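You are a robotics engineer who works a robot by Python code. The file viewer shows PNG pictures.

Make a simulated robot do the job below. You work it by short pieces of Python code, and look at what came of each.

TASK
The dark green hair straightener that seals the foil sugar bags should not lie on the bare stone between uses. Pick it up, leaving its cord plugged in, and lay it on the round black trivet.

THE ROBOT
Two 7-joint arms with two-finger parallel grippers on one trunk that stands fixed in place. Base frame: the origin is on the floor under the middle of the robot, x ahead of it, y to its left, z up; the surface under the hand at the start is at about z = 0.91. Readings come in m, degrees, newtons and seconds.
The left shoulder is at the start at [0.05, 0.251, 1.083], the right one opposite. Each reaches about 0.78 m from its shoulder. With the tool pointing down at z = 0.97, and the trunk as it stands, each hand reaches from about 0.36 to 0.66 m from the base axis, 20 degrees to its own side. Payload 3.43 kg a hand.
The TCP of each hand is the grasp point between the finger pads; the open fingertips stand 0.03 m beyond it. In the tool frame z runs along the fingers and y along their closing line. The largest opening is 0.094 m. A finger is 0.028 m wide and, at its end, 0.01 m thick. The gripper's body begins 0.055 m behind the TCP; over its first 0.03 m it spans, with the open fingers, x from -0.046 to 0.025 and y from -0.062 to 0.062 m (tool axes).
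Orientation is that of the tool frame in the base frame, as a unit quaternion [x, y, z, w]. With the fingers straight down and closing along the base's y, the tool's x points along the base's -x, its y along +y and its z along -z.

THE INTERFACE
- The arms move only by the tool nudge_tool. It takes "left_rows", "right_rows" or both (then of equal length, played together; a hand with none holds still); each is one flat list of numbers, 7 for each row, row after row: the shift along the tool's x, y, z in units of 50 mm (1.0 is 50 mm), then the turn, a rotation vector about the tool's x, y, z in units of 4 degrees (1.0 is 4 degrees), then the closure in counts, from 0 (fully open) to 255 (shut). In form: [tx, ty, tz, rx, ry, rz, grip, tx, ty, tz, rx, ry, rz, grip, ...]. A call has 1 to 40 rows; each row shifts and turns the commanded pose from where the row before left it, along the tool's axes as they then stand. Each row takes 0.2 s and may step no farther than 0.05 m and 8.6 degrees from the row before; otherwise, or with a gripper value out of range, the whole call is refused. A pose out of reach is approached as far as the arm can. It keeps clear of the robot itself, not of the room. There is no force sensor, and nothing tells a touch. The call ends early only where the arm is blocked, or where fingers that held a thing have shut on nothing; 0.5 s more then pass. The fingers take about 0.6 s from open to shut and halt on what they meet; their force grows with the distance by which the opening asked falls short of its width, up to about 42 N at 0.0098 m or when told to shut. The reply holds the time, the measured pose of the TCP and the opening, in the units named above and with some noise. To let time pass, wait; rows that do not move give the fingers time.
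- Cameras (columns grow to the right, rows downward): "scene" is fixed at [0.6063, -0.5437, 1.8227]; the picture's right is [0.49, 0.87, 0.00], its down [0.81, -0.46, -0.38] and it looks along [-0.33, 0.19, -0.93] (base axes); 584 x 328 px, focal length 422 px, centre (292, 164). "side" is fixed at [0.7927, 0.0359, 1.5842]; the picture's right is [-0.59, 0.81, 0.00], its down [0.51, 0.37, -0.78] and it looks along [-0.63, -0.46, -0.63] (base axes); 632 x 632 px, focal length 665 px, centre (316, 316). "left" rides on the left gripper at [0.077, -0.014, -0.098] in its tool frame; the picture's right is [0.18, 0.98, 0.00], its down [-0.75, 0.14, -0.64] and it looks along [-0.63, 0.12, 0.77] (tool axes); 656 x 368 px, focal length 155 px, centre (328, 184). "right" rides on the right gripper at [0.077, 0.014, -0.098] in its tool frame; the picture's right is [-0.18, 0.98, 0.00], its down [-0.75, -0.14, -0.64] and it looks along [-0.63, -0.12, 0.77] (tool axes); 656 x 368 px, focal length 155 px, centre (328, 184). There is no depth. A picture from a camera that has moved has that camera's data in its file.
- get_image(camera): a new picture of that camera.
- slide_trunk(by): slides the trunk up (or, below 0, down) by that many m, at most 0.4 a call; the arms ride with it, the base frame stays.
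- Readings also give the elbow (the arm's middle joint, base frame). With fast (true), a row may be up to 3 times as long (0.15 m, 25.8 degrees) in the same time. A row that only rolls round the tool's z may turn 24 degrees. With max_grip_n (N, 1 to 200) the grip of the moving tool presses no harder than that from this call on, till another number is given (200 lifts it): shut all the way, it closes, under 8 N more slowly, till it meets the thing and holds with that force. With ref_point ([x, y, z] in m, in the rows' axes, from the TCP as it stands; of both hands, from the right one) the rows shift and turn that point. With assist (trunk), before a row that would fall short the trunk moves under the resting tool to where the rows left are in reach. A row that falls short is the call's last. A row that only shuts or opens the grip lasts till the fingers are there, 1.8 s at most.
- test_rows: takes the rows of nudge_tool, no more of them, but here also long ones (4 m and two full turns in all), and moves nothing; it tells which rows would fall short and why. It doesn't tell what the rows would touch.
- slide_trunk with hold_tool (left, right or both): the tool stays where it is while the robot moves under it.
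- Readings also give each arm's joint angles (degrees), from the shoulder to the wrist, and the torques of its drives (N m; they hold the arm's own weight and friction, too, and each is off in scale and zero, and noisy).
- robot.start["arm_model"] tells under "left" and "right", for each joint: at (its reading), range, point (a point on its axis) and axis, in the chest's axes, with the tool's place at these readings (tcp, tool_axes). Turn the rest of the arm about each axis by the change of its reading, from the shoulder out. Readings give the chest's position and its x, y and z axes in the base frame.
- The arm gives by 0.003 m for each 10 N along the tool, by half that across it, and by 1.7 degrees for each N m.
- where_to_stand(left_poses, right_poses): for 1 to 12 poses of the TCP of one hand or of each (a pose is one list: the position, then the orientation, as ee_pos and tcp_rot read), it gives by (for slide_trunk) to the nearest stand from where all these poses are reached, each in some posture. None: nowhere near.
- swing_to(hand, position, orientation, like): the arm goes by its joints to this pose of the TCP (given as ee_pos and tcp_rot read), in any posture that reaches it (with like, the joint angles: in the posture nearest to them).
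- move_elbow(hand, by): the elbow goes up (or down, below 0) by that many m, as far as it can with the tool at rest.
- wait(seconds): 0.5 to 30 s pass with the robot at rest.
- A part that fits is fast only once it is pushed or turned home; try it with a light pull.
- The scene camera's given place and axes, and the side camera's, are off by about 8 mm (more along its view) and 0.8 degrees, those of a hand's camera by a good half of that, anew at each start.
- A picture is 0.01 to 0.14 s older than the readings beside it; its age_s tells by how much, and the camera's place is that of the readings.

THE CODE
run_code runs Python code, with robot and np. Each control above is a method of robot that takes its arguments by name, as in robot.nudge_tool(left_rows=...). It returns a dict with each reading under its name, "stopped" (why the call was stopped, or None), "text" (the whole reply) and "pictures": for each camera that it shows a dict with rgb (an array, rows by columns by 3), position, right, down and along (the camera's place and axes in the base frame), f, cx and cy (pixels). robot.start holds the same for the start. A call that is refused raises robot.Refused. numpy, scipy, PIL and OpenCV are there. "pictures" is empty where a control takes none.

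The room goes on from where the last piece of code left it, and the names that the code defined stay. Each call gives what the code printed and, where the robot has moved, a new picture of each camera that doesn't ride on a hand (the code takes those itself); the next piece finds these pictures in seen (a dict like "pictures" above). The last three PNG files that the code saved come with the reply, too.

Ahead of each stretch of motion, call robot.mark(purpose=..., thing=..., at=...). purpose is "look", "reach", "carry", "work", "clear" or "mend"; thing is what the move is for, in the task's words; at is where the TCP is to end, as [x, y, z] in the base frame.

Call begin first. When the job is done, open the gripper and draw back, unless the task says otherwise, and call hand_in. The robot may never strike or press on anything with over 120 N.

Request:
begin()

```text
The code runs in /workdir/runs/start0.
clock: 0.0
left_ee_pos: [0.2754, -0.049, 1.1831]
left_tcp_rot: [0.0, 1.0, 0.0, 0.0]
left_gripper_width: 0.0941
left_joint angles: [124.0, -3.3, -67.9, 80.5, -57.1, 111.7, -82.9]
left_joint torques: [9.91, 3.19, 5.48, -2.68, 0.04, -0.04, -0.08]
left_elbow: [0.2902, 0.2175, 1.2537]
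right_ee_pos: [0.3139, -0.4139, 1.1286]
right_tcp_rot: [-0.001, 1.0, 0.0, 0.0]
right_gripper_width: 0.094
right_joint angles: [3.7, 117.0, 23.3, 104.7, -55.5, 106.4, -155.4]
right_joint torques: [4.65, 8.43, 4.53, -2.59, 0.0, 0.01, 0.05]
right_elbow: [0.058, -0.5141, 1.2268]
trunk travel left (down, up): [-0.299, 0.133]
chest position: [-0.0002, -0.0007, 1.0842]
chest axes: [[1.0, 0.0, 0.0], [0.0, 1.0, 0.0], [0.0, 0.0, 1.0]]
at 0 s; pictures: scene, side
```

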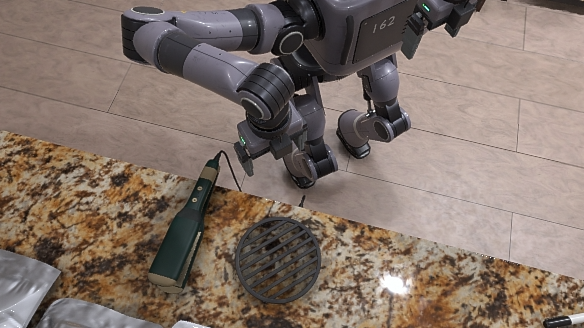

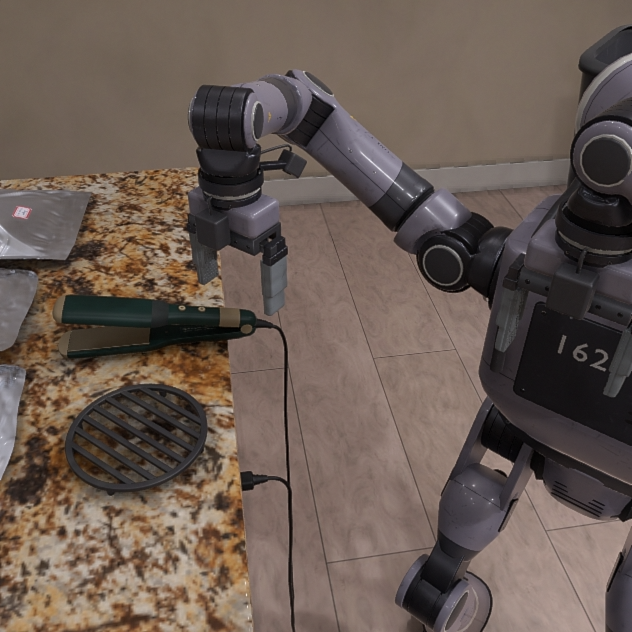

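```python
from PIL import Image
import json
print({k:(v if k not in('pictures','text') else None) for k,v in robot.start.items()})
P={}
for c in ['scene','side','left','right']:
    r=robot.get_image(camera=c)
    P[c]=r['pictures'][c]
    print(c,{k:v for k,v in P[c].items() if k!='rgb'})
def crop(p,box,s,name):
    im=Image.fromarray(p['rgb'] if isinstance(p,dict) else p).crop(box)
    im=im.resize((int(im.width*s),int(im.height*s)),Image.LANCZOS); im.save(name)
crop(P['scene'],(120,130,350,328),5,'a.png')
crop(P['side'],(30,260,320,520),4,'b.png')
crop(P['right'],(0,0,656,368),2,'c.png')
```

```text
{'stopped': None, 'text': None, 'clock': 0.0, 'left_ee_pos': [0.2754, -0.049, 1.1831], 'left_tcp_rot': [0.0, 1.0, 0.0, 0.0], 'left_gripper_width': 0.0941, 'left_joint angles': [124.0, -3.3, -67.9, 80.5, -57.1, 111.7, -82.9], 'left_joint torques': [9.91, 3.19, 5.48, -2.68, 0.04, -0.04, -0.08], 'left_elbow': [0.2902, 0.2175, 1.2537], 'right_ee_pos': [0.3139, -0.4139, 1.1286], 'right_tcp_rot': [-0.001, 1.0, 0.0, 0.0], 'right_gripper_width': 0.094, 'right_joint angles': [3.7, 117.0, 23.3, 104.7, -55.5, 106.4, -155.4], 'right_joint torques': [4.65, 8.43, 4.53, -2.59, 0.0, 0.01, 0.05], 'right_elbow': [0.058, -0.5141, 1.2268], 'trunk travel left (down, up)': [-0.299, 0.133], 'chest position': [-0.0002, -0.0007, 1.0842], 'chest axes': [[1.0, 0.0, 0.0], [0.0, 1.0, 0.0], [0.0, 0.0, 1.0]], 'pictures': None, 'arm_model': {'left': {'at': [124.02, -3.27, -67.88, 80.54, -57.08, 111.74, -82.88], 'range': [[-66.0, 170.0], [-23.0, 147.0], [-147.0, 147.0], [2.0, 144.0], [-164.0, 164.0], [-115.0, 115.0], [-172.0, 172.0]], 'point': [[0.05, 0.1867, 0.0], [0.05, 0.2511, 0.0], [0.1239, 0.2461, 0.0499], [0.2912, 0.2157, 0.1719], [0.2977, 0.1327, 0.2162], [0.2752, -0.0478, 0.2887], [0.2752, -0.0478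, 0.2337]], 'axis': [[0.0, -1.0, 0.0], [-0.5595, 0.0, 0.8288], [-0.8275, 0.057, -0.5586], [0.5006, -0.376, -0.7798], [0.1149, 0.9216, -0.3706], [0.9923, -0.1239, -0.0003], [0.0003, 0.0002, 1.0]], 'slides': [False, False, False, False, False, False, False], 'tcp': [0.2752, -0.0479, 0.0987], 'tool_axes': [[-1.0, -0.0001, 0.0003], [-0.0001, 1.0, -0.0002], [-0.0003, -0.0002, -1.0]]}, 'right': {'at': [3.69, 117.01, 23.34, 104.67, -55.53, 106.43, -155.43], 'range': [[-66.0, 170.0], [-23.0, 147.0], [-147.0, 147.0], [2.0, 144.0], [-164.0, 164.0], [-115.0, 115.0], [-172.0, 172.0]], 'point': [[0.05, -0.1867, 0.0], [0.05, -0.2511, 0.0], [0.0474, -0.3307, 0.0405], [0.0592, -0.5127, 0.1431], [0.1435, -0.4922, 0.1801], [0.3142, -0.4139, 0.2355], [0.3142, -0.4139, 0.1805]], 'axis': [[0.0, -1.0, 0.0], [-0.9979, 0.0, -0.0644], [-0.0293, -0.8909, 0.4533], [-0.4481, 0.4171, 0.7908], [0.8718, 0.3997, 0.2832], [-0.4168, 0.909, 0.0001], [0.0003, 0.0003, -1.0]], 'slides': [False, False, False, False, False, False, False], 'tcp': [0.3143, -0.4138, 0.0455], 'tool_axes': [[-1.0, -0.0011, -0.0003], [-0.0011, 1.0, 0.0003], [0.0003, 0.0003, -1.0]]}}}
scene {'position': array([ 0.6063, -0.5437,  1.8227]), 'right': array([0.4916, 0.8708, 0.    ]), 'down': array([ 0.8061, -0.4551, -0.3784]), 'along': array([-0.3295,  0.186 , -0.9257]), 'f': 422.0, 'cx': 292.0, 'cy': 164.0, 'age_s': 0.032}
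side {'position': array([0.7927, 0.0359, 1.5842]), 'right': array([-0.5906,  0.807 ,  0.    ]), 'down': array([ 0.5089,  0.3724, -0.7761]), 'along': array([-0.6263, -0.4583, -0.6306]), 'f': 664.9, 'cx': 316.0, 'cy': 316.0, 'age_s': 0.036}
left {'position': array([ 0.1994, -0.062 ,  1.2792]), 'right': array([-1.852e-01,  9.827e-01,  2.000e-04]), 'down': array([0.7531, 0.1417, 0.6424]), 'along': array([ 0.6313,  0.1191, -0.7663]), 'f': 155.0, 'cx': 328.0, 'cy': 184.0, 'age_s': 0.028}
right {'position': array([ 0.2366, -0.3993,  1.2274]), 'right': array([1.827e-01, 9.832e-01, 6.000e-04]), 'down': array([ 0.754 , -0.1404,  0.6416]), 'along': array([ 0.6309, -0.1169, -0.767 ]), 'f': 155.0, 'cx': 328.0, 'cy': 184.0, 'age_s': 0.03}
at 0 s; pictures: a.png, b.png, c.png
```

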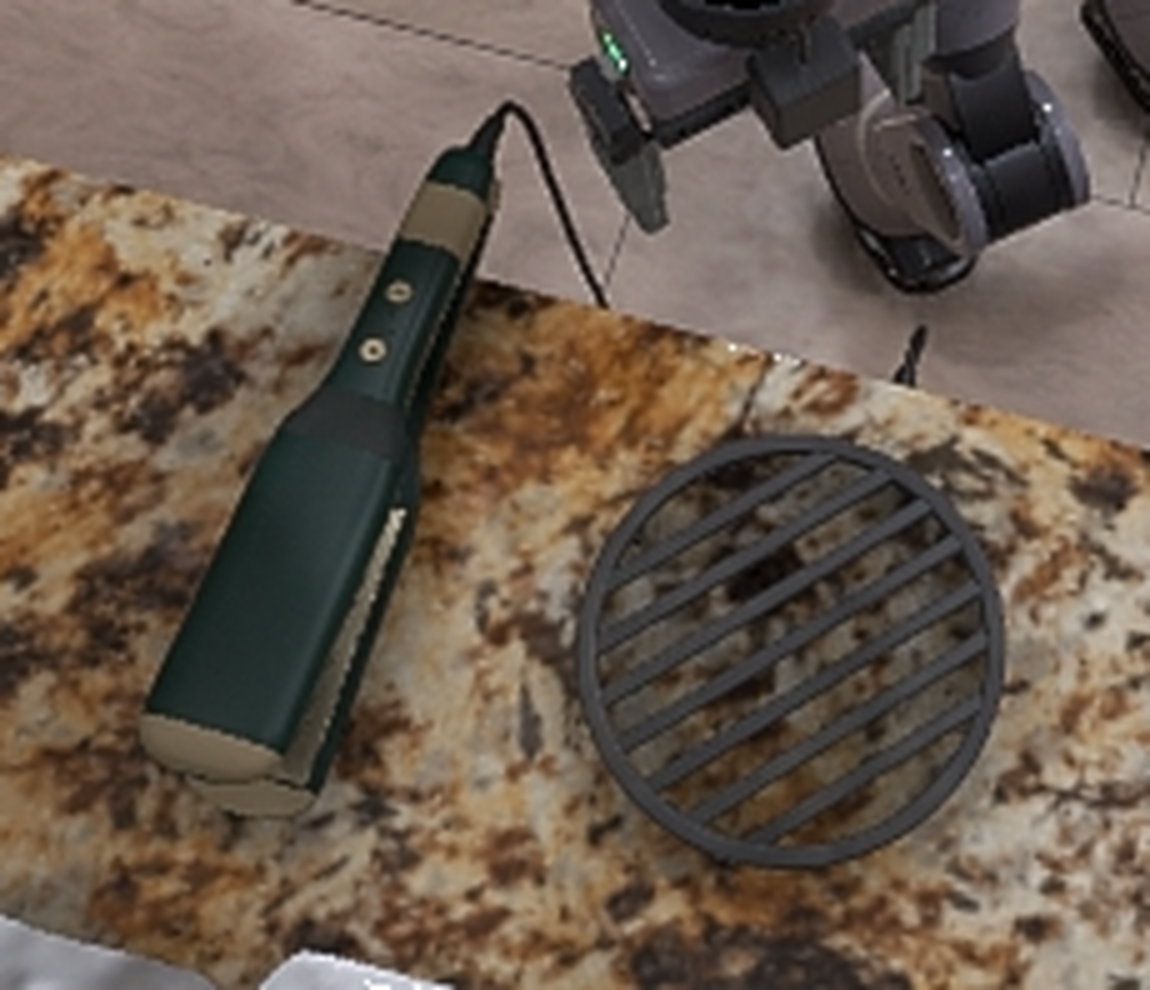

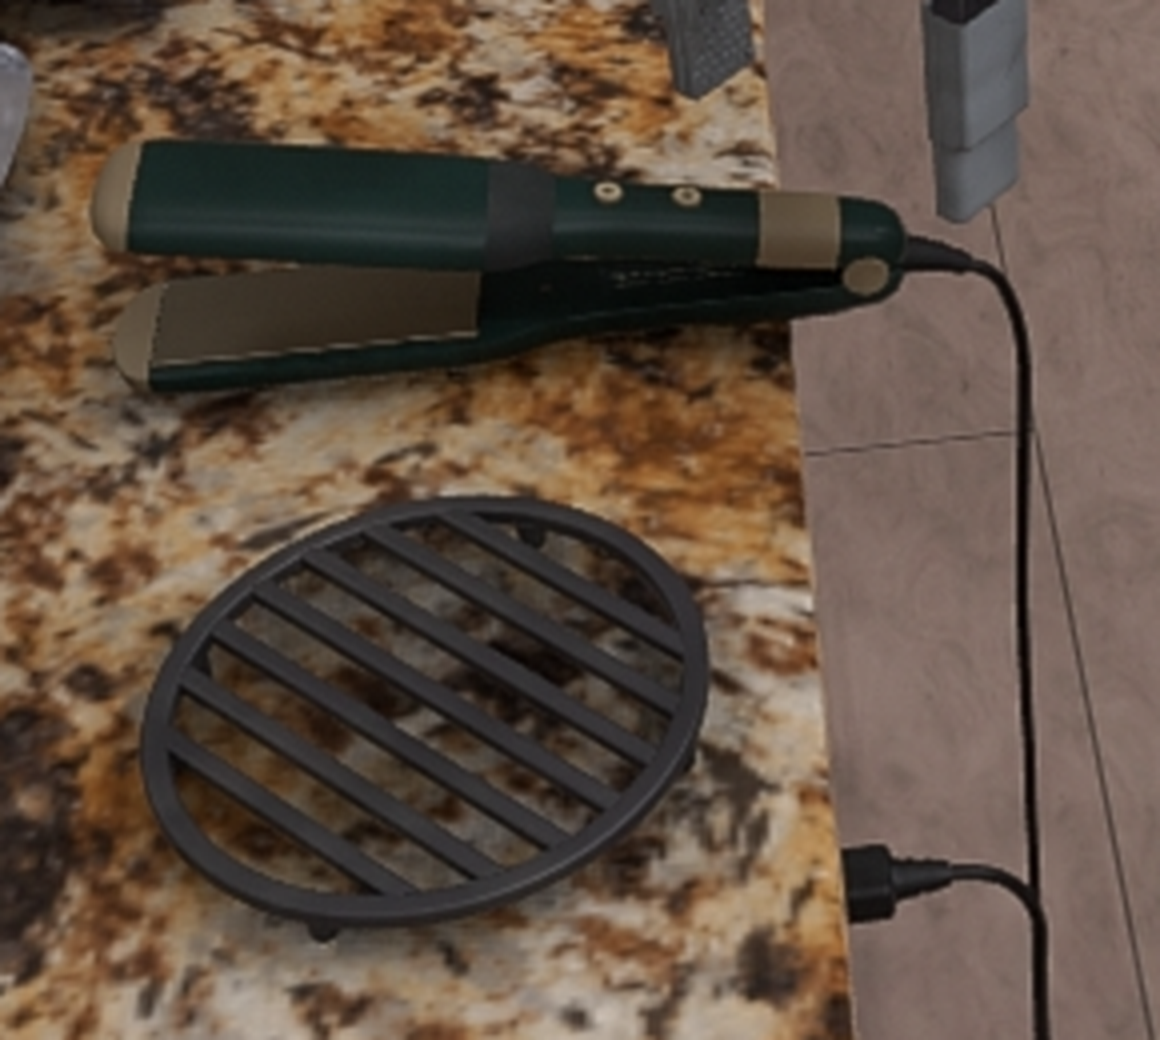

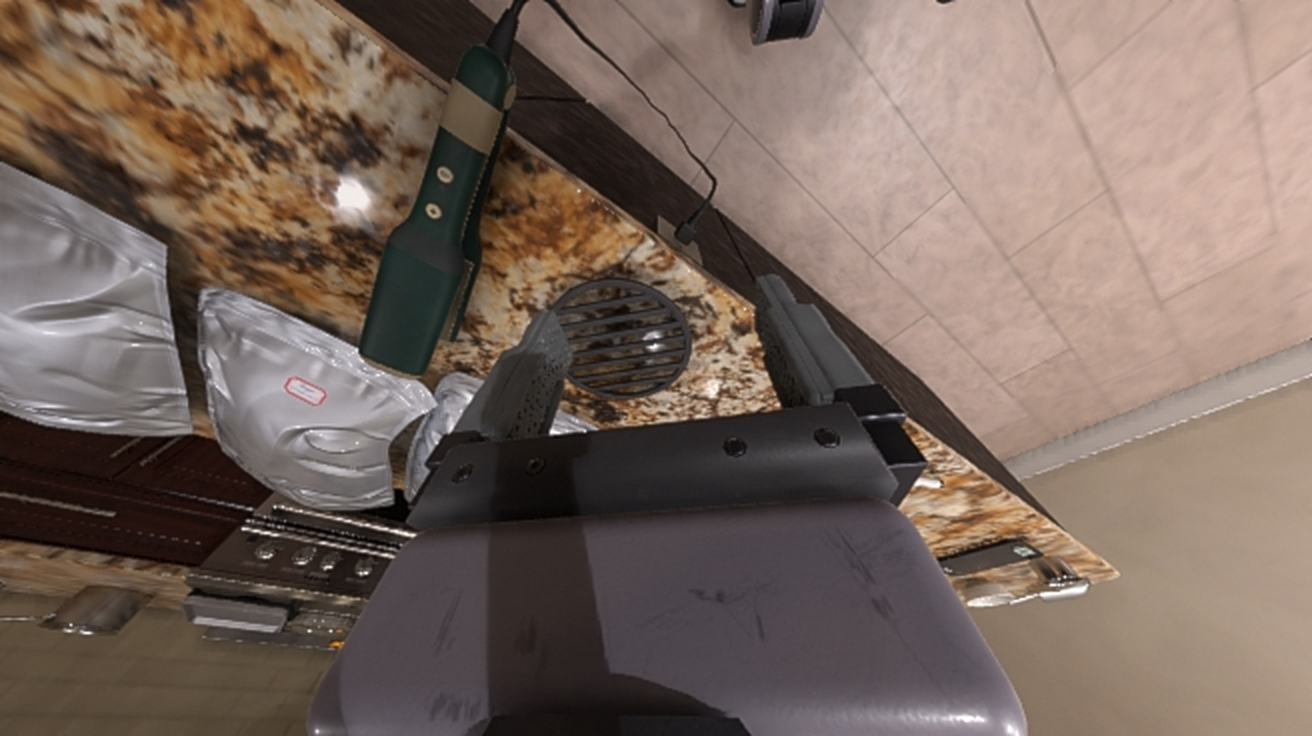

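```python
def ray(p,uv):
    d=p['along']+p['right']*(uv[0]-p['cx'])/p['f']+p['down']*(uv[1]-p['cy'])/p['f']
    return np.array(p['position']),d/np.linalg.norm(d)
def tri(obs):
    A=np.zeros((3,3));b=np.zeros(3);R=[]
    for p,uv in obs:
        o,d=ray(p,uv);M=np.eye(3)-np.outer(d,d);A+=M;b+=M@o;R.append((o,M))
    x=np.linalg.solve(A,b)
    return x,[float(np.linalg.norm(M@(x-o))) for o,M in R]
def onz(p,uv,z):
    o,d=ray(p,uv);return o+d*(z-o[2])/d[2]
def proj(p,x):
    v=np.array(x)-p['position'];w=v@p['along']
    return np.array([p['cx']+p['f']*(v@p['right'])/w,p['cy']+p['f']*(v@p['down'])/w])
sc=lambda u,v:(P['scene'],(120+u/5,130+v/5))
sd=lambda u,v:(P['side'],(30+u/4,260+v/4))
rt=lambda u,v:(P['right'],(u/2,v/2))
np.set_printoptions(precision=4,suppress=True)
for n,o in dict(brear=[sc(399,292),sd(686,196),rt(445,174)],bfront=[sc(373,351),sd(607,191),rt(433,211)],
  hinge=[sc(494,196),sd(866,275),rt(510,96)],cordend=[sc(500,112),sd(972,264),rt(517,8)],
  tipUpL=[sc(283,757),sd(128,250)],tipLoL=[sc(312,792),sd(150,375)],
  triv=[sc(791,650),sd(424,705),rt(620,338)],plugend=[sc(921,330),sd(950,872),rt(706,204)]).items():
    print(n,tri(o),tri(o[:2])[0])
for z in (0.91,):
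    print('edge',[onz(*sc(*q),z) for q in [(0,155),(600,308),(1150,448)]],[onz(*sd(*q),z) for q in [(765,0),(800,420),(855,1040)]])
crop(P['left'],(0,0,656,368),2,'a.png')
crop(P['right'],(160,0,400,220),5,'b.png')
crop(P['side'],(150,280,300,370),8,'c.png')
```

```text
brear (array([ 0.2472, -0.5731,  0.9461]), [0.002158017706710192, 0.00693171520488477, 0.0054334286080211305]) [ 0.2517 -0.5731  0.9534]
bfront (array([ 0.2684, -0.5942,  0.9522]), [0.002177963000764524, 0.006294814258301923, 0.004666895446646894]) [ 0.2726 -0.5936  0.9594]
hinge (array([ 0.2116, -0.5147,  0.9119]), [0.0015728931694474458, 0.007578485489446232, 0.007276635418627557]) [ 0.216  -0.5166  0.9178]
cordend (array([ 0.1703, -0.4928,  0.9018]), [0.002094368638702727, 0.009615251816616646, 0.009299405946484408]) [ 0.1754 -0.4958  0.9073]
tipUpL (array([ 0.4121, -0.6916,  0.9753]), [0.002951673938881571, 0.0029516739388816345]) [ 0.4121 -0.6916  0.9753]
tipLoL (array([ 0.4163, -0.6971,  0.9144]), [0.0023843610357682865, 0.0023843610357682805]) [ 0.4163 -0.6971  0.9144]
triv (array([ 0.4576, -0.4949,  0.8972]), [0.0007148566576115932, 0.010407971625564293, 0.01004071056826672]) [ 0.4627 -0.496   0.9105]
plugend (array([ 0.3426, -0.3604,  0.8049]), [0.00847516736880405, 0.016170986646950845, 0.00809019750060792]) [ 0.3491 -0.3621  0.8145]
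edge [array([ 0.0767, -0.7075,  0.91  ]), array([ 0.2823, -0.4967,  0.91  ]), array([ 0.4606, -0.3138,  0.91  ])] [array([ 0.0949, -0.6853,  0.91  ]), array([ 0.2904, -0.4888,  0.91  ]), array([ 0.4776, -0.2992,  0.91  ])]
at 0 s; pictures: a.png, b.png, c.png
```

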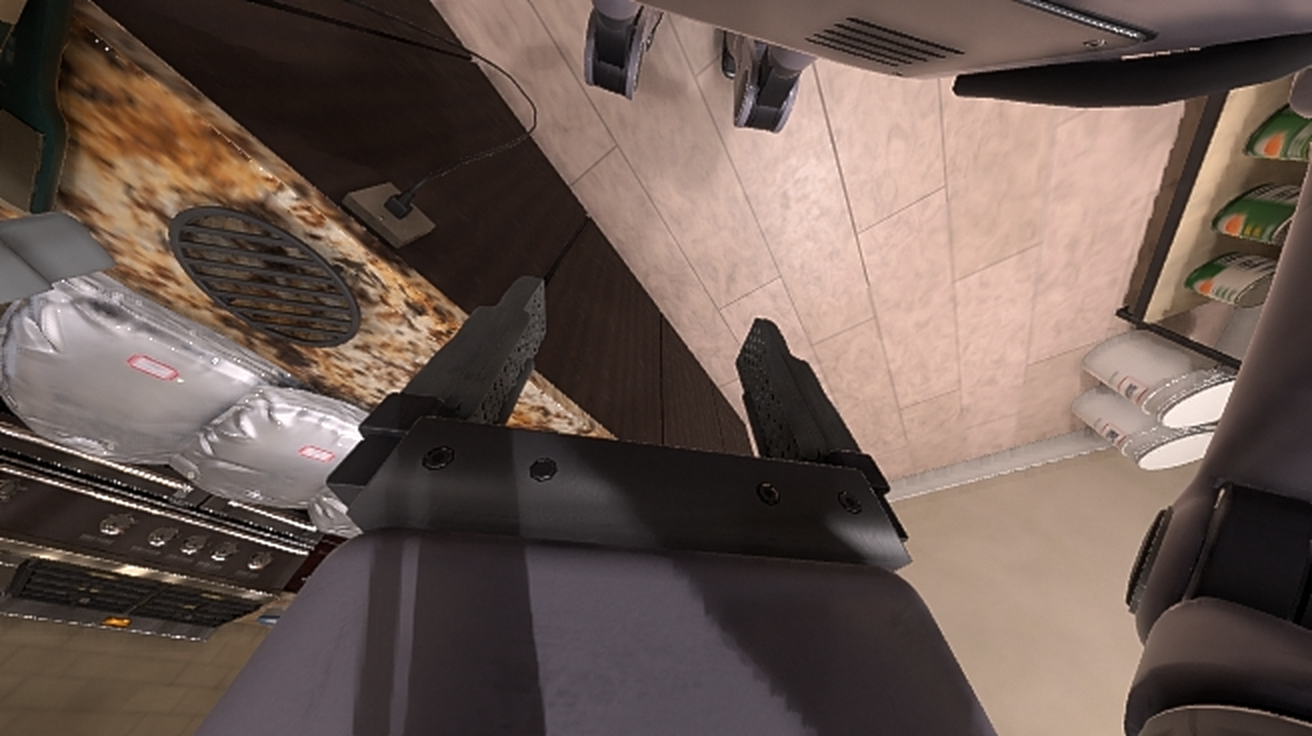

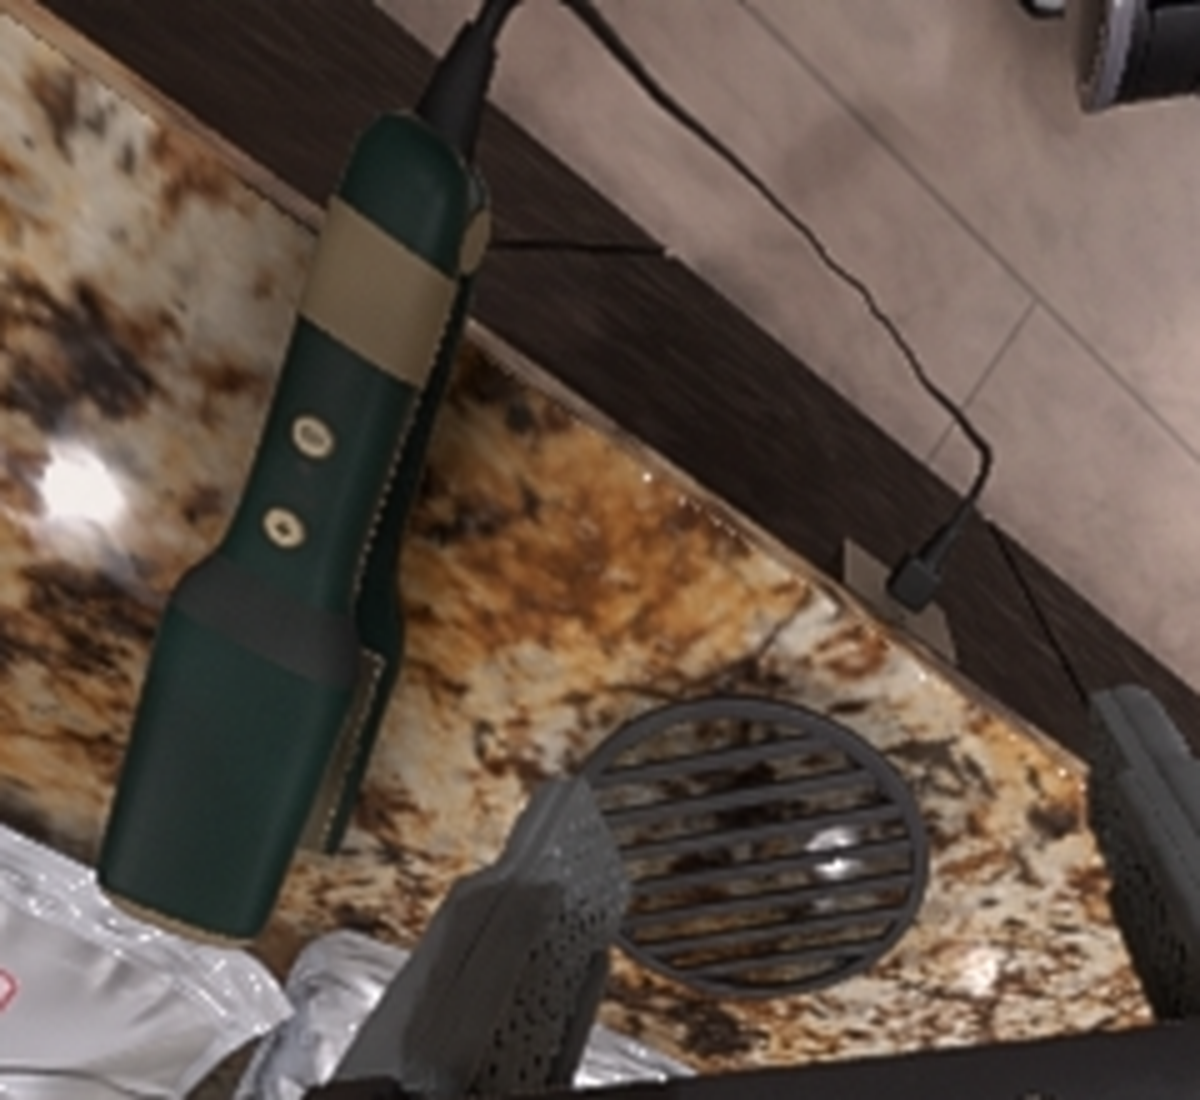

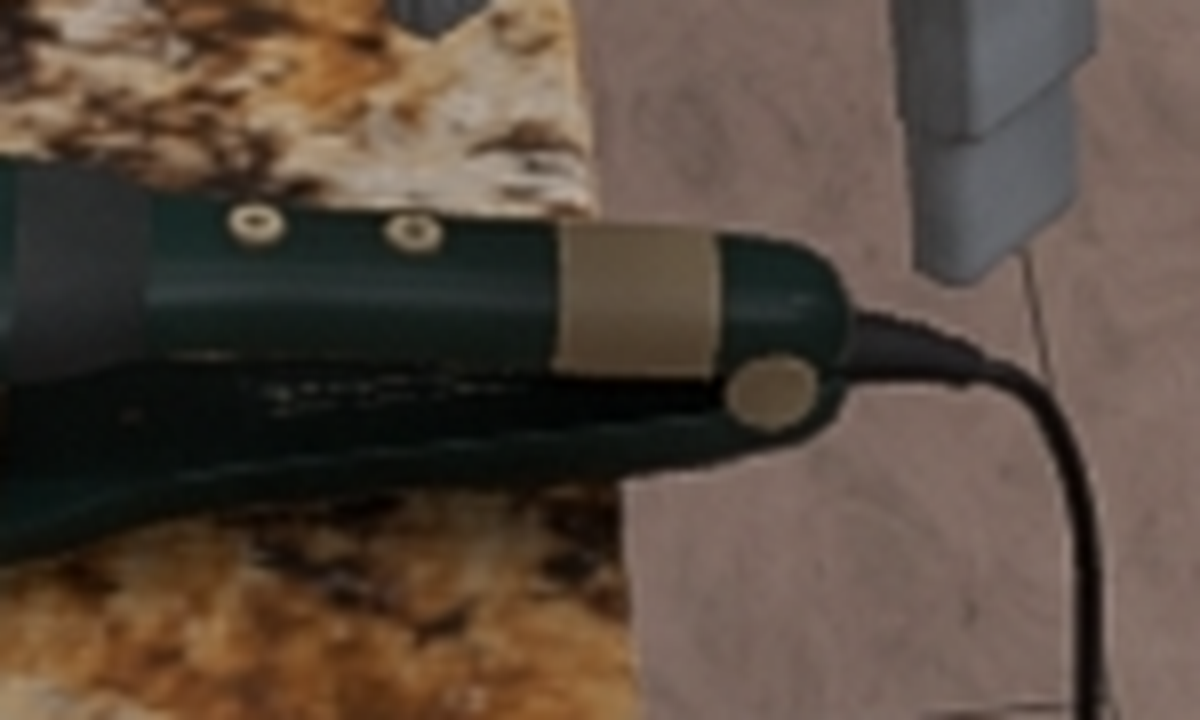

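```python
import cv2
from scipy.spatial.transform import Rotation as Rot
from scipy.optimize import least_squares
E0=np.array([0.285,-0.493]); ea=np.array([0.70,0.714]); ea/=np.linalg.norm(ea); en=np.array([ea[1],-ea[0]])
def projN(p,X):
    v=X-p['position'];w=v@p['along']
    return np.stack([p['cx']+p['f']*(v@p['right'])/w,p['cy']+p['f']*(v@p['down'])/w],-1)
a0,a1,n0,n1,res=-0.3,0.45,-0.1,0.35,0.001
def g2w(c,r,z):
    c=np.asarray(c,float);r=np.asarray(r,float)
    xy=E0+(a0+c*res)[...,None]*ea+(n0+r*res)[...,None]*en
    return np.concatenate([xy,np.full(c.shape+(1,),z)],-1)
def rect(p,z):
    c,r=np.meshgrid(np.arange(int((a1-a0)/res)),np.arange(int((n1-n0)/res)))
    uv=projN(p,g2w(c,r,z)).astype(np.float32)-0.5
    return cv2.remap(p['rgb'],uv[...,0],uv[...,1],cv2.INTER_CUBIC)
R={c:rect(P[c],0.91) for c in P}
Image.fromarray(np.vstack([np.hstack([R['scene'],R['side']]),np.hstack([R['right'],R['left']])])).save('a.png')
crop(P['side'],(170,190,310,330),7,'b.png')
crop(P['scene'],(220,100,330,190),9,'c.png')
for c in ['scene','side','right']:
    print(c,[proj(P[c],np.array([0.3139,-0.4139+s*0.052,1.0986])) for s in(-1,1)])
```

```text
scene [array([250.9432, 165.5608]), array([299.68  , 140.5706])]
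side [array([218.839 , 273.3277]), array([283.7458, 303.4106])]
right [array([276.6781, 169.03  ]), array([383.0099, 151.9525])]
at 0 s; pictures: a.png, b.png, c.png
```

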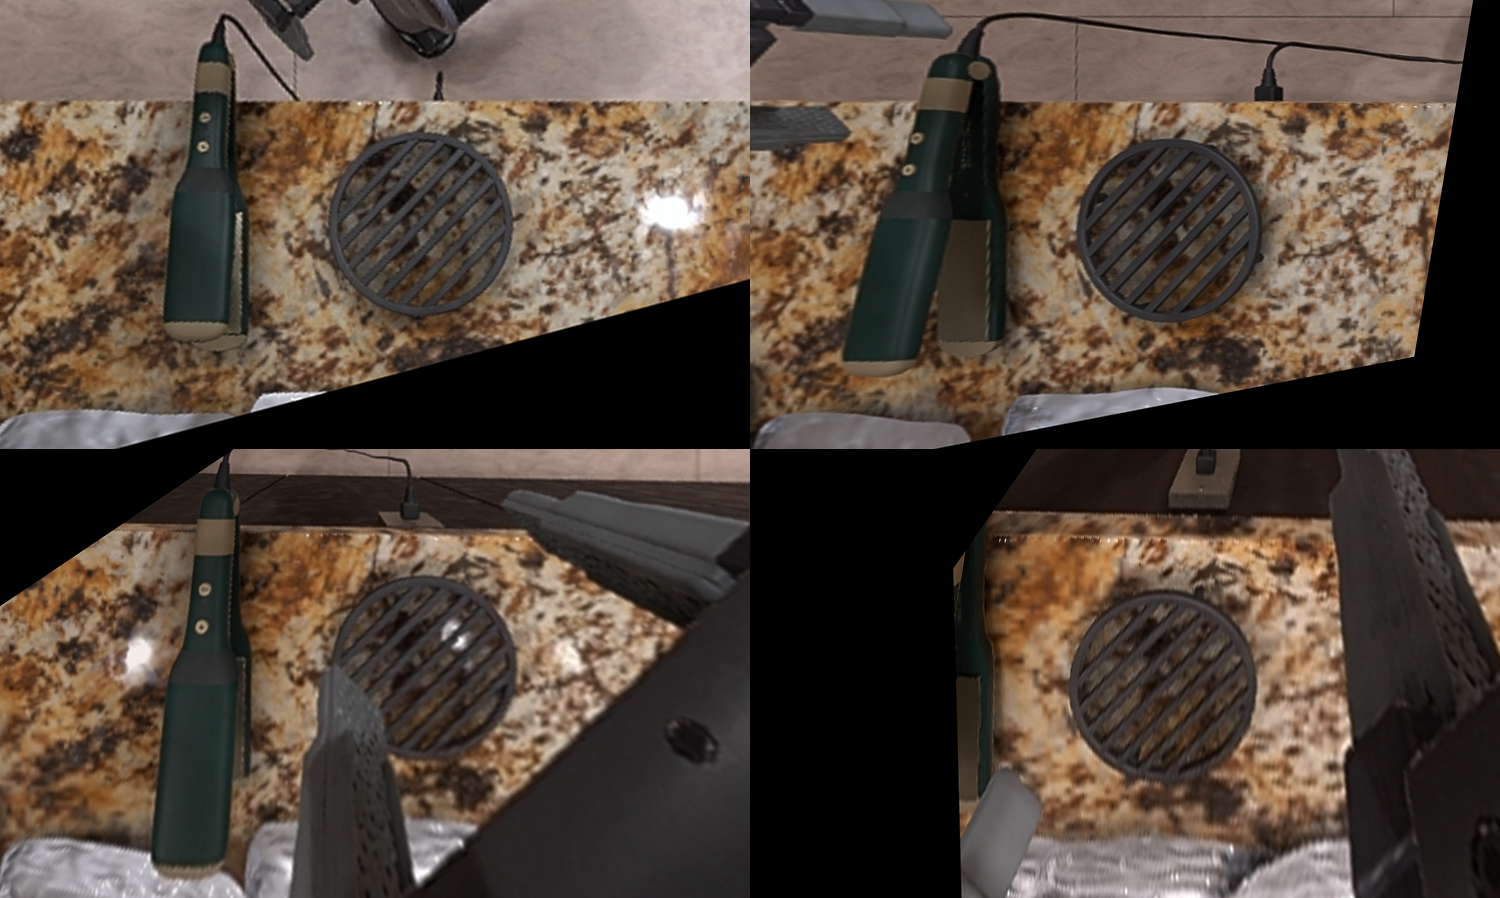

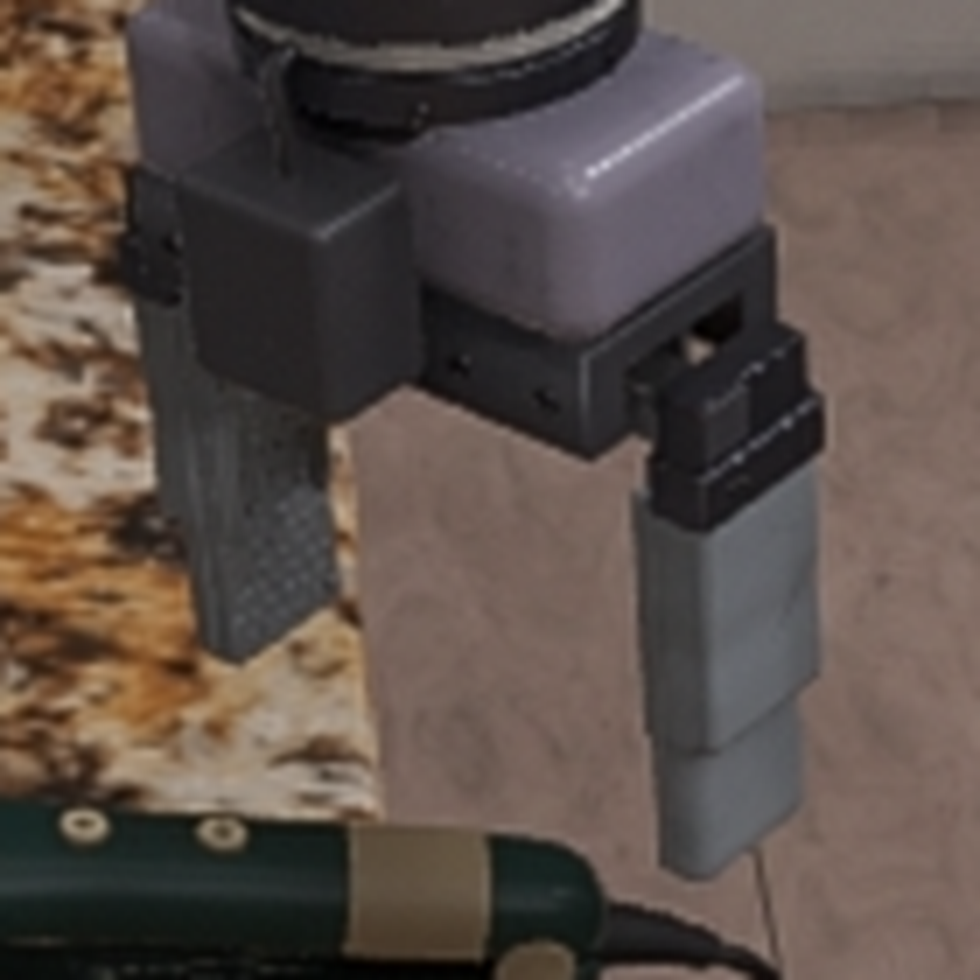

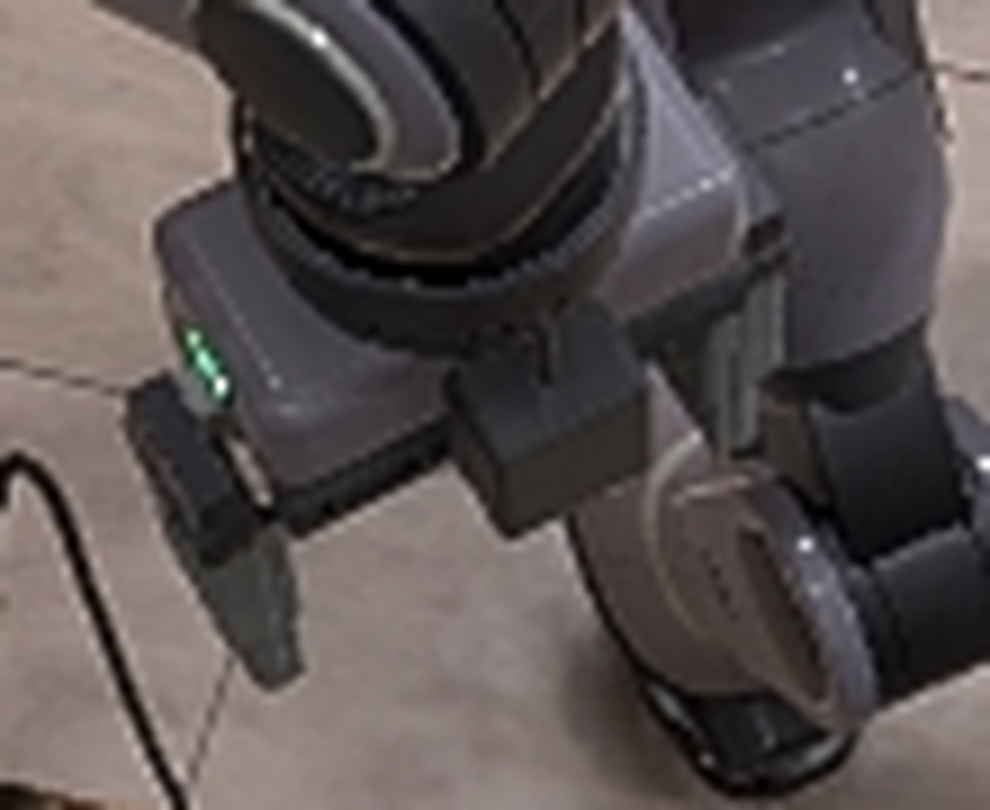

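```python
def gray(a): 
    g=cv2.cvtColor(a,cv2.COLOR_RGB2GRAY).astype(np.float32)
    return cv2.GaussianBlur(g,(0,0),1.5)
def match(Ga,Gb,c,r,h=16,S=26):
    T=Ga[r-h:r+h+1,c-h:c+h+1]
    if r-h-S<0 or c-h-S<0 or r+h+S+1>Gb.shape[0] or c+h+S+1>Gb.shape[1] or T.min()<1: return None
    m=cv2.matchTemplate(Gb[r-h-S:r+h+S+1,c-h-S:c+h+S+1],T,cv2.TM_CCOEFF_NORMED)
    _,mx,_,(i,j)=cv2.minMaxLoc(m)
    if mx<0.85 or i in(0,2*S) or j in(0,2*S): return None
    sp=lambda a,b,c:0.5*(a-c)/(a-2*b+c)
    return c+i-S+sp(*m[j,i-1:i+2]),r+j-S+sp(*m[j-1:j+2,i])
G={c:gray(R[c]) for c in R}
tracks=[]
for r in range(122,380,22):
    for c in range(45,700,22):
        if 70<c<278 or np.hypot(c-422,r-228)<118 or (c<125 and r<170): continue
        t={'side':projN(P['side'],g2w(c,r,0.91))}
        for k in ['scene','right','left']:
            m=match(G['side'],G[k],c,r)
            if m: t[k]=projN(P[k],g2w(m[0],m[1],0.91))
        if len(t)>1: tracks.append((g2w(c,r,0.91)[:2],t))
for r in range(122,380,22):
    for c in range(45,145,22):
        t={'scene':projN(P['scene'],g2w(c,r,0.91))}
        m=match(G['scene'],G['right'],c,r)
        if m: t['right']=projN(P['right'],g2w(m[0],m[1],0.91)); tracks.append((g2w(c,r,0.91)[:2],t))
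print(len(tracks),{k:sum(k in t for _,t in tracks) for k in P})
cams=['scene','side','right','left']
def adj(p,d):
    q=dict(p);Rm=Rot.from_rotvec(d[3:]).as_matrix()
    q['position']=p['position']+d[:3]
    for k in('right','down','along'):q[k]=Rm@p[k]
    return q
known=[('side',[0.3139,-0.4659,1.0986],(208.3,279.3)),('side',[0.3139,-0.3619,1.0986],(274.6,310)),
 ('scene',[0.3259,-0.4659,1.0986],(220+284/9,100+682/9)),('scene',[0.3259,-0.3619,1.0986],(220+740/9,100+452/9))]
free=[{'scene':sc(399,292)[1],'side':(150+414/8,280+232/8),'right':(160+313/5,437/5)},
      {'scene':sc(373,351)[1],'side':(150+256/8,280+224/8),'right':(160+284/5,528/5)}]
def resid(x):
    C={k:adj(P[k],x[6*i:6*i+6]) for i,k in enumerate(cams)};z=x[24];o=[]
    for i,k in enumerate(cams):
        s=1 if i<2 else 0.55
        o+=list(x[6*i:6*i+3]/(0.006*s))+list(x[6*i+3:6*i+6]/(np.radians(0.55)*s))
    o.append((z-0.91)/0.004)
    for k,X,uv in known:o+=list((proj(C[k],X)-uv)/1.0)
    for j,t in enumerate(free):
        for k in t:o+=list((proj(C[k],x[25+3*j:28+3*j])-t[k])/0.4)
    for j,(_,t) in enumerate(tracks):
        X=np.r_[x[31+2*j:33+2*j],z]
        for k in t:o+=list((proj(C[k],X)-t[k])/0.4)
    return np.array(o)
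x0=np.r_[np.zeros(24),0.91,0.25,-0.573,0.95,0.27,-0.594,0.955,np.concatenate([a for a,_ in tracks])]
sol=least_squares(resid,x0,loss='soft_l1',f_scale=2,max_nfev=25,x_scale=0.01)
x=sol.x;print(np.sqrt(np.mean(sol.fun**2)),x[24]);print(x[:24].reshape(4,6)*[1000,1000,1000,57.3,57.3,57.3]);print(sol.fun[25:45]);print(x[25:31])
C={k:adj(P[k],x[6*i:6*i+6]) for i,k in enumerate(cams)};Z=x[24]
```

```text
159 {'scene': 149, 'side': 126, 'left': 71, 'right': 105}
2.7960145956941664 0.9088569721214717
[[ 1.5993 -2.3424 -3.712   0.6183  0.4957 -0.4337]
 [ 0.3639  5.9592  6.8305  0.0845  0.4634 -0.4013]
 [-1.5853  1.6559  4.7974 -0.5638 -0.5452  0.5042]
 [-2.4732  6.8746  0.8848 -0.2402  0.142   0.6099]]
[ 1.5327  0.3763 -0.5312 -0.3049 -0.2727 -1.3597 -1.9936 -1.3176  0.5054
 -0.0519 -0.0271  0.1987 -0.4273 -0.0011  0.2201 -0.2854 -0.061   0.2797
 -0.3275  0.0889]
[ 0.2474 -0.5614  0.9647  0.2678 -0.5821  0.9699]
at 0 s; pictures: none, as the robot has not moved
```

```python
err=[max(np.linalg.norm(proj(C[k],np.r_[x[31+2*j:33+2*j],Z])-t[k]) for k in t) for j,(_,t) in enumerate(tracks)]
keep=[j for j,e in enumerate(err) if e<1.0];print(len(keep))
x0=np.r_[x[:31],np.concatenate([x[31+2*j:33+2*j] for j in keep])];tracks=[tracks[j] for j in keep]
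sol=least_squares(resid,x0,loss='soft_l1',f_scale=2,max_nfev=25,x_scale=0.01)
x=sol.x;print(np.sqrt(np.mean(sol.fun**2)),x[24]);print(x[:24].reshape(4,6)*[1000,1000,1000,57.3,57.3,57.3]);print(x[25:31])
C={k:adj(P[k],x[6*i:6*i+6]) for i,k in enumerate(cams)};Z=x[24];D={k:x[6*i:6*i+6].copy() for i,k in enumerate(cams)}
sc=lambda u,v:(C['scene'],(120+u/5,130+v/5))
sd=lambda u,v:(C['side'],(30+u/4,260+v/4))
rt=lambda u,v:(C['right'],(160+u/5,v/5))
an=lambda X:np.array([(X[:2]-E0)@ea,(X[:2]-E0)@en,X[2]])
W=lambda a,n,z:np.r_[E0+a*ea+n*en,z]
for n,o in dict(brear=[sc(399,292),sd(686,196),rt(313,437)],bfront=[sc(373,351),sd(607,191),rt(284,528)],
  hinge=[sc(494,196),sd(866,275),rt(476,240)],cordend=[sc(500,112),sd(972,264),rt(483,28)],
  tipUpL=[sc(283,757),sd(128,250)],plateLoTip=[sc(310,788),sd(153,364)],plateLoRear=[sc(403,510),sd(478,332),rt(383,655)],
  ).items():
    X,e=tri(o);print(n,X,an(X),np.round(e,4))
ims=[]
for z in (0.92,0.925,0.93):
    ims.append(np.hstack([rect(C[k],z)[110:340,310:540] for k in cams]))
crop(np.vstack(ims),(0,0,920,690),1.6,'a.png')
crop(np.hstack([rect(C[k],0.925)[0:400,120:300] for k in cams[:3]]),(0,0,540,400),2.5,'b.png')
```

```text
148
0.23081421470731073 0.909046497902203
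[[-2.1621  2.214  -8.689   0.1821  0.5946 -0.6536]
 [-3.0567 -0.3964 -3.0482 -0.162   0.6136 -0.7004]
 [-2.3676  0.2358  4.3525 -0.5272 -0.2339  0.1134]
 [-1.2521  3.7191 -0.929  -0.2582  0.2853  0.2038]]
[ 0.244  -0.5622  0.9646  0.2642 -0.5827  0.9699]
brear [ 0.2441 -0.5623  0.9646] [-0.0782  0.0193  0.9646] [0.0003 0.0003 0.0001]
bfront [ 0.2643 -0.5828  0.9702] [-0.0786  0.0481  0.9702] [0.     0.0002 0.0002]
hinge [ 0.209  -0.5061  0.9295] [-0.0625 -0.0451  0.9295] [0.0004 0.0003 0.0004]
cordend [ 0.169  -0.4858  0.9195] [-0.0761 -0.0878  0.9195] [0.0017 0.0014 0.001 ]
tipUpL [ 0.4013 -0.6805  0.9858] [-0.0525  0.2143  0.9858] [0.0003 0.0003]
plateLoTip [ 0.4034 -0.685   0.9305] [-0.0542  0.219   0.9305] [0.0007 0.0007]
plateLoRear [ 0.3184 -0.6038  0.9275] [-0.0557  0.1014  0.9275] [0.0001 0.0004 0.0005]
at 0 s; pictures: a.png, b.png
```

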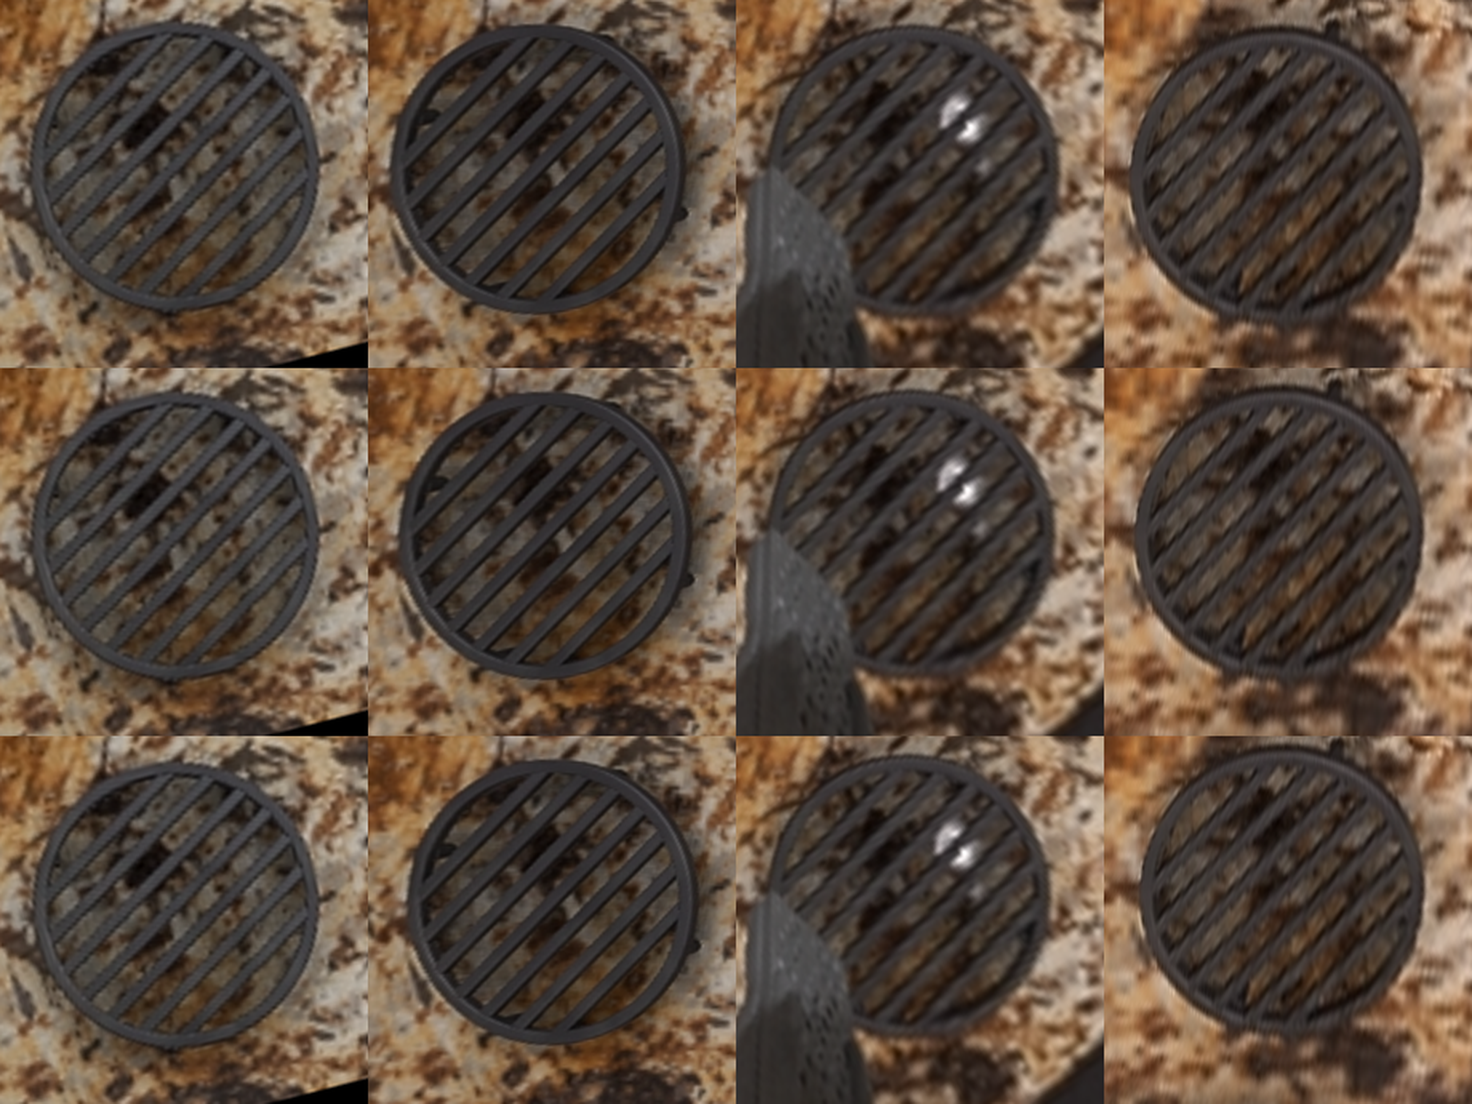

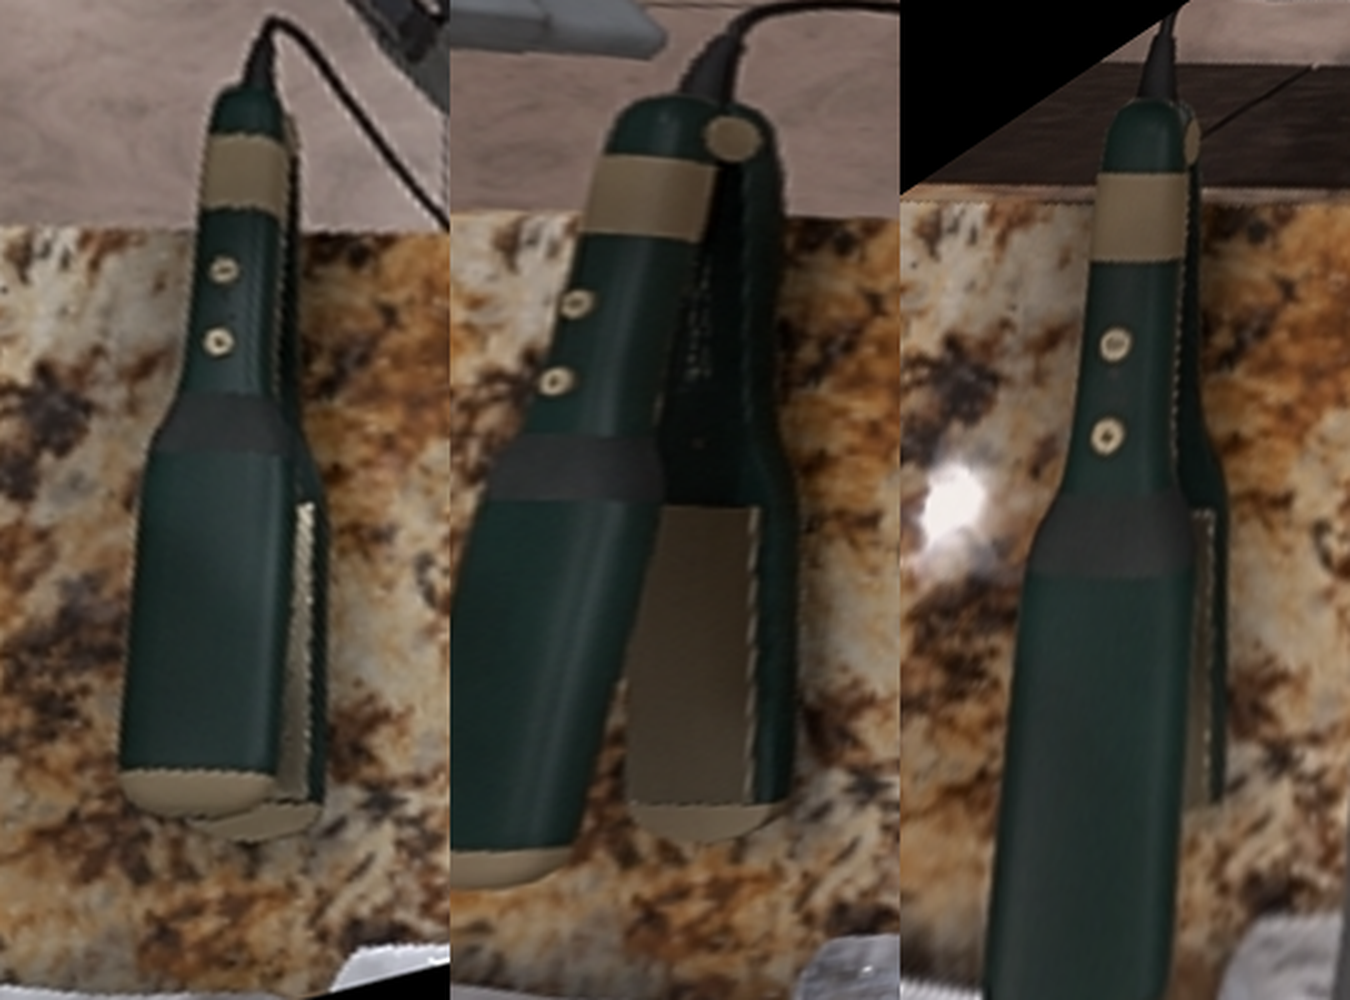

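```python
from scipy.spatial.transform import Slerp
Rg=Rot.from_matrix(np.array([np.r_[-en,0],np.r_[ea,0],[0,0,-1]]).T);print(Rg.as_quat())
def rows_for(p0,R0,poses,grip):
    out=[];p=np.array(p0);Rr=R0
    for i,(q,Rq) in enumerate(poses):
        g=grip[i] if hasattr(grip,'__len__') else grip
        out+=list(Rr.inv().apply(q-p)/0.05)+list(np.degrees((Rr.inv()*Rq).as_rotvec())/4)+[g]
        p=np.array(q);Rr=Rq
    return [float(v) for v in out]
def bez(pts,R0,R1,n,rfrac=1.0):
    pts=np.array(pts,float);sl=Slerp([0,1],Rot.concatenate([R0,R1]))
    def B(t):
        q=pts.copy()
        while len(q)>1:q=q[:-1]*(1-t)+q[1:]*t
        return q[0]
    ts=np.linspace(0,1,200);Q=np.array([B(t) for t in ts]);L=np.r_[0,np.cumsum(np.linalg.norm(np.diff(Q,axis=0),axis=1))]
    o=[]
    for i in range(1,n+1):
        s=0.5-0.5*np.cos(np.pi*i/n)
        o.append((B(np.interp(s*L[-1],L,ts)),sl(min(1,s/rfrac))))
    return o
cur=robot.get_image(camera='right')
p0=np.array(robot.start['right_ee_pos']);R0=Rot.from_quat(robot.start['right_tcp_rot'])
grasp=W(-0.0788,0.038,0.945);pre=grasp+[0,0,0.075];place=W(0.1206,0.043,0.962)
print(grasp,place)
path1=bez([p0,pre+[0,0,0.09],pre],R0,Rg,10)
allp=path1+[(grasp,Rg),(grasp+[0,0,0.06],Rg),(place+[0,0,0.04],Rg),(place,Rg),(place+[0,0,0.13],Rg)]
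print(robot.test_rows(right_rows=rows_for(p0,R0,allp,0))['text'])
```

```text
[0.3781 0.9258 0.     0.    ]
[ 0.257  -0.5759  0.945 ] [ 0.4001 -0.437   0.962 ]
every row is in reach
at 0 s; pictures: scene, side
```

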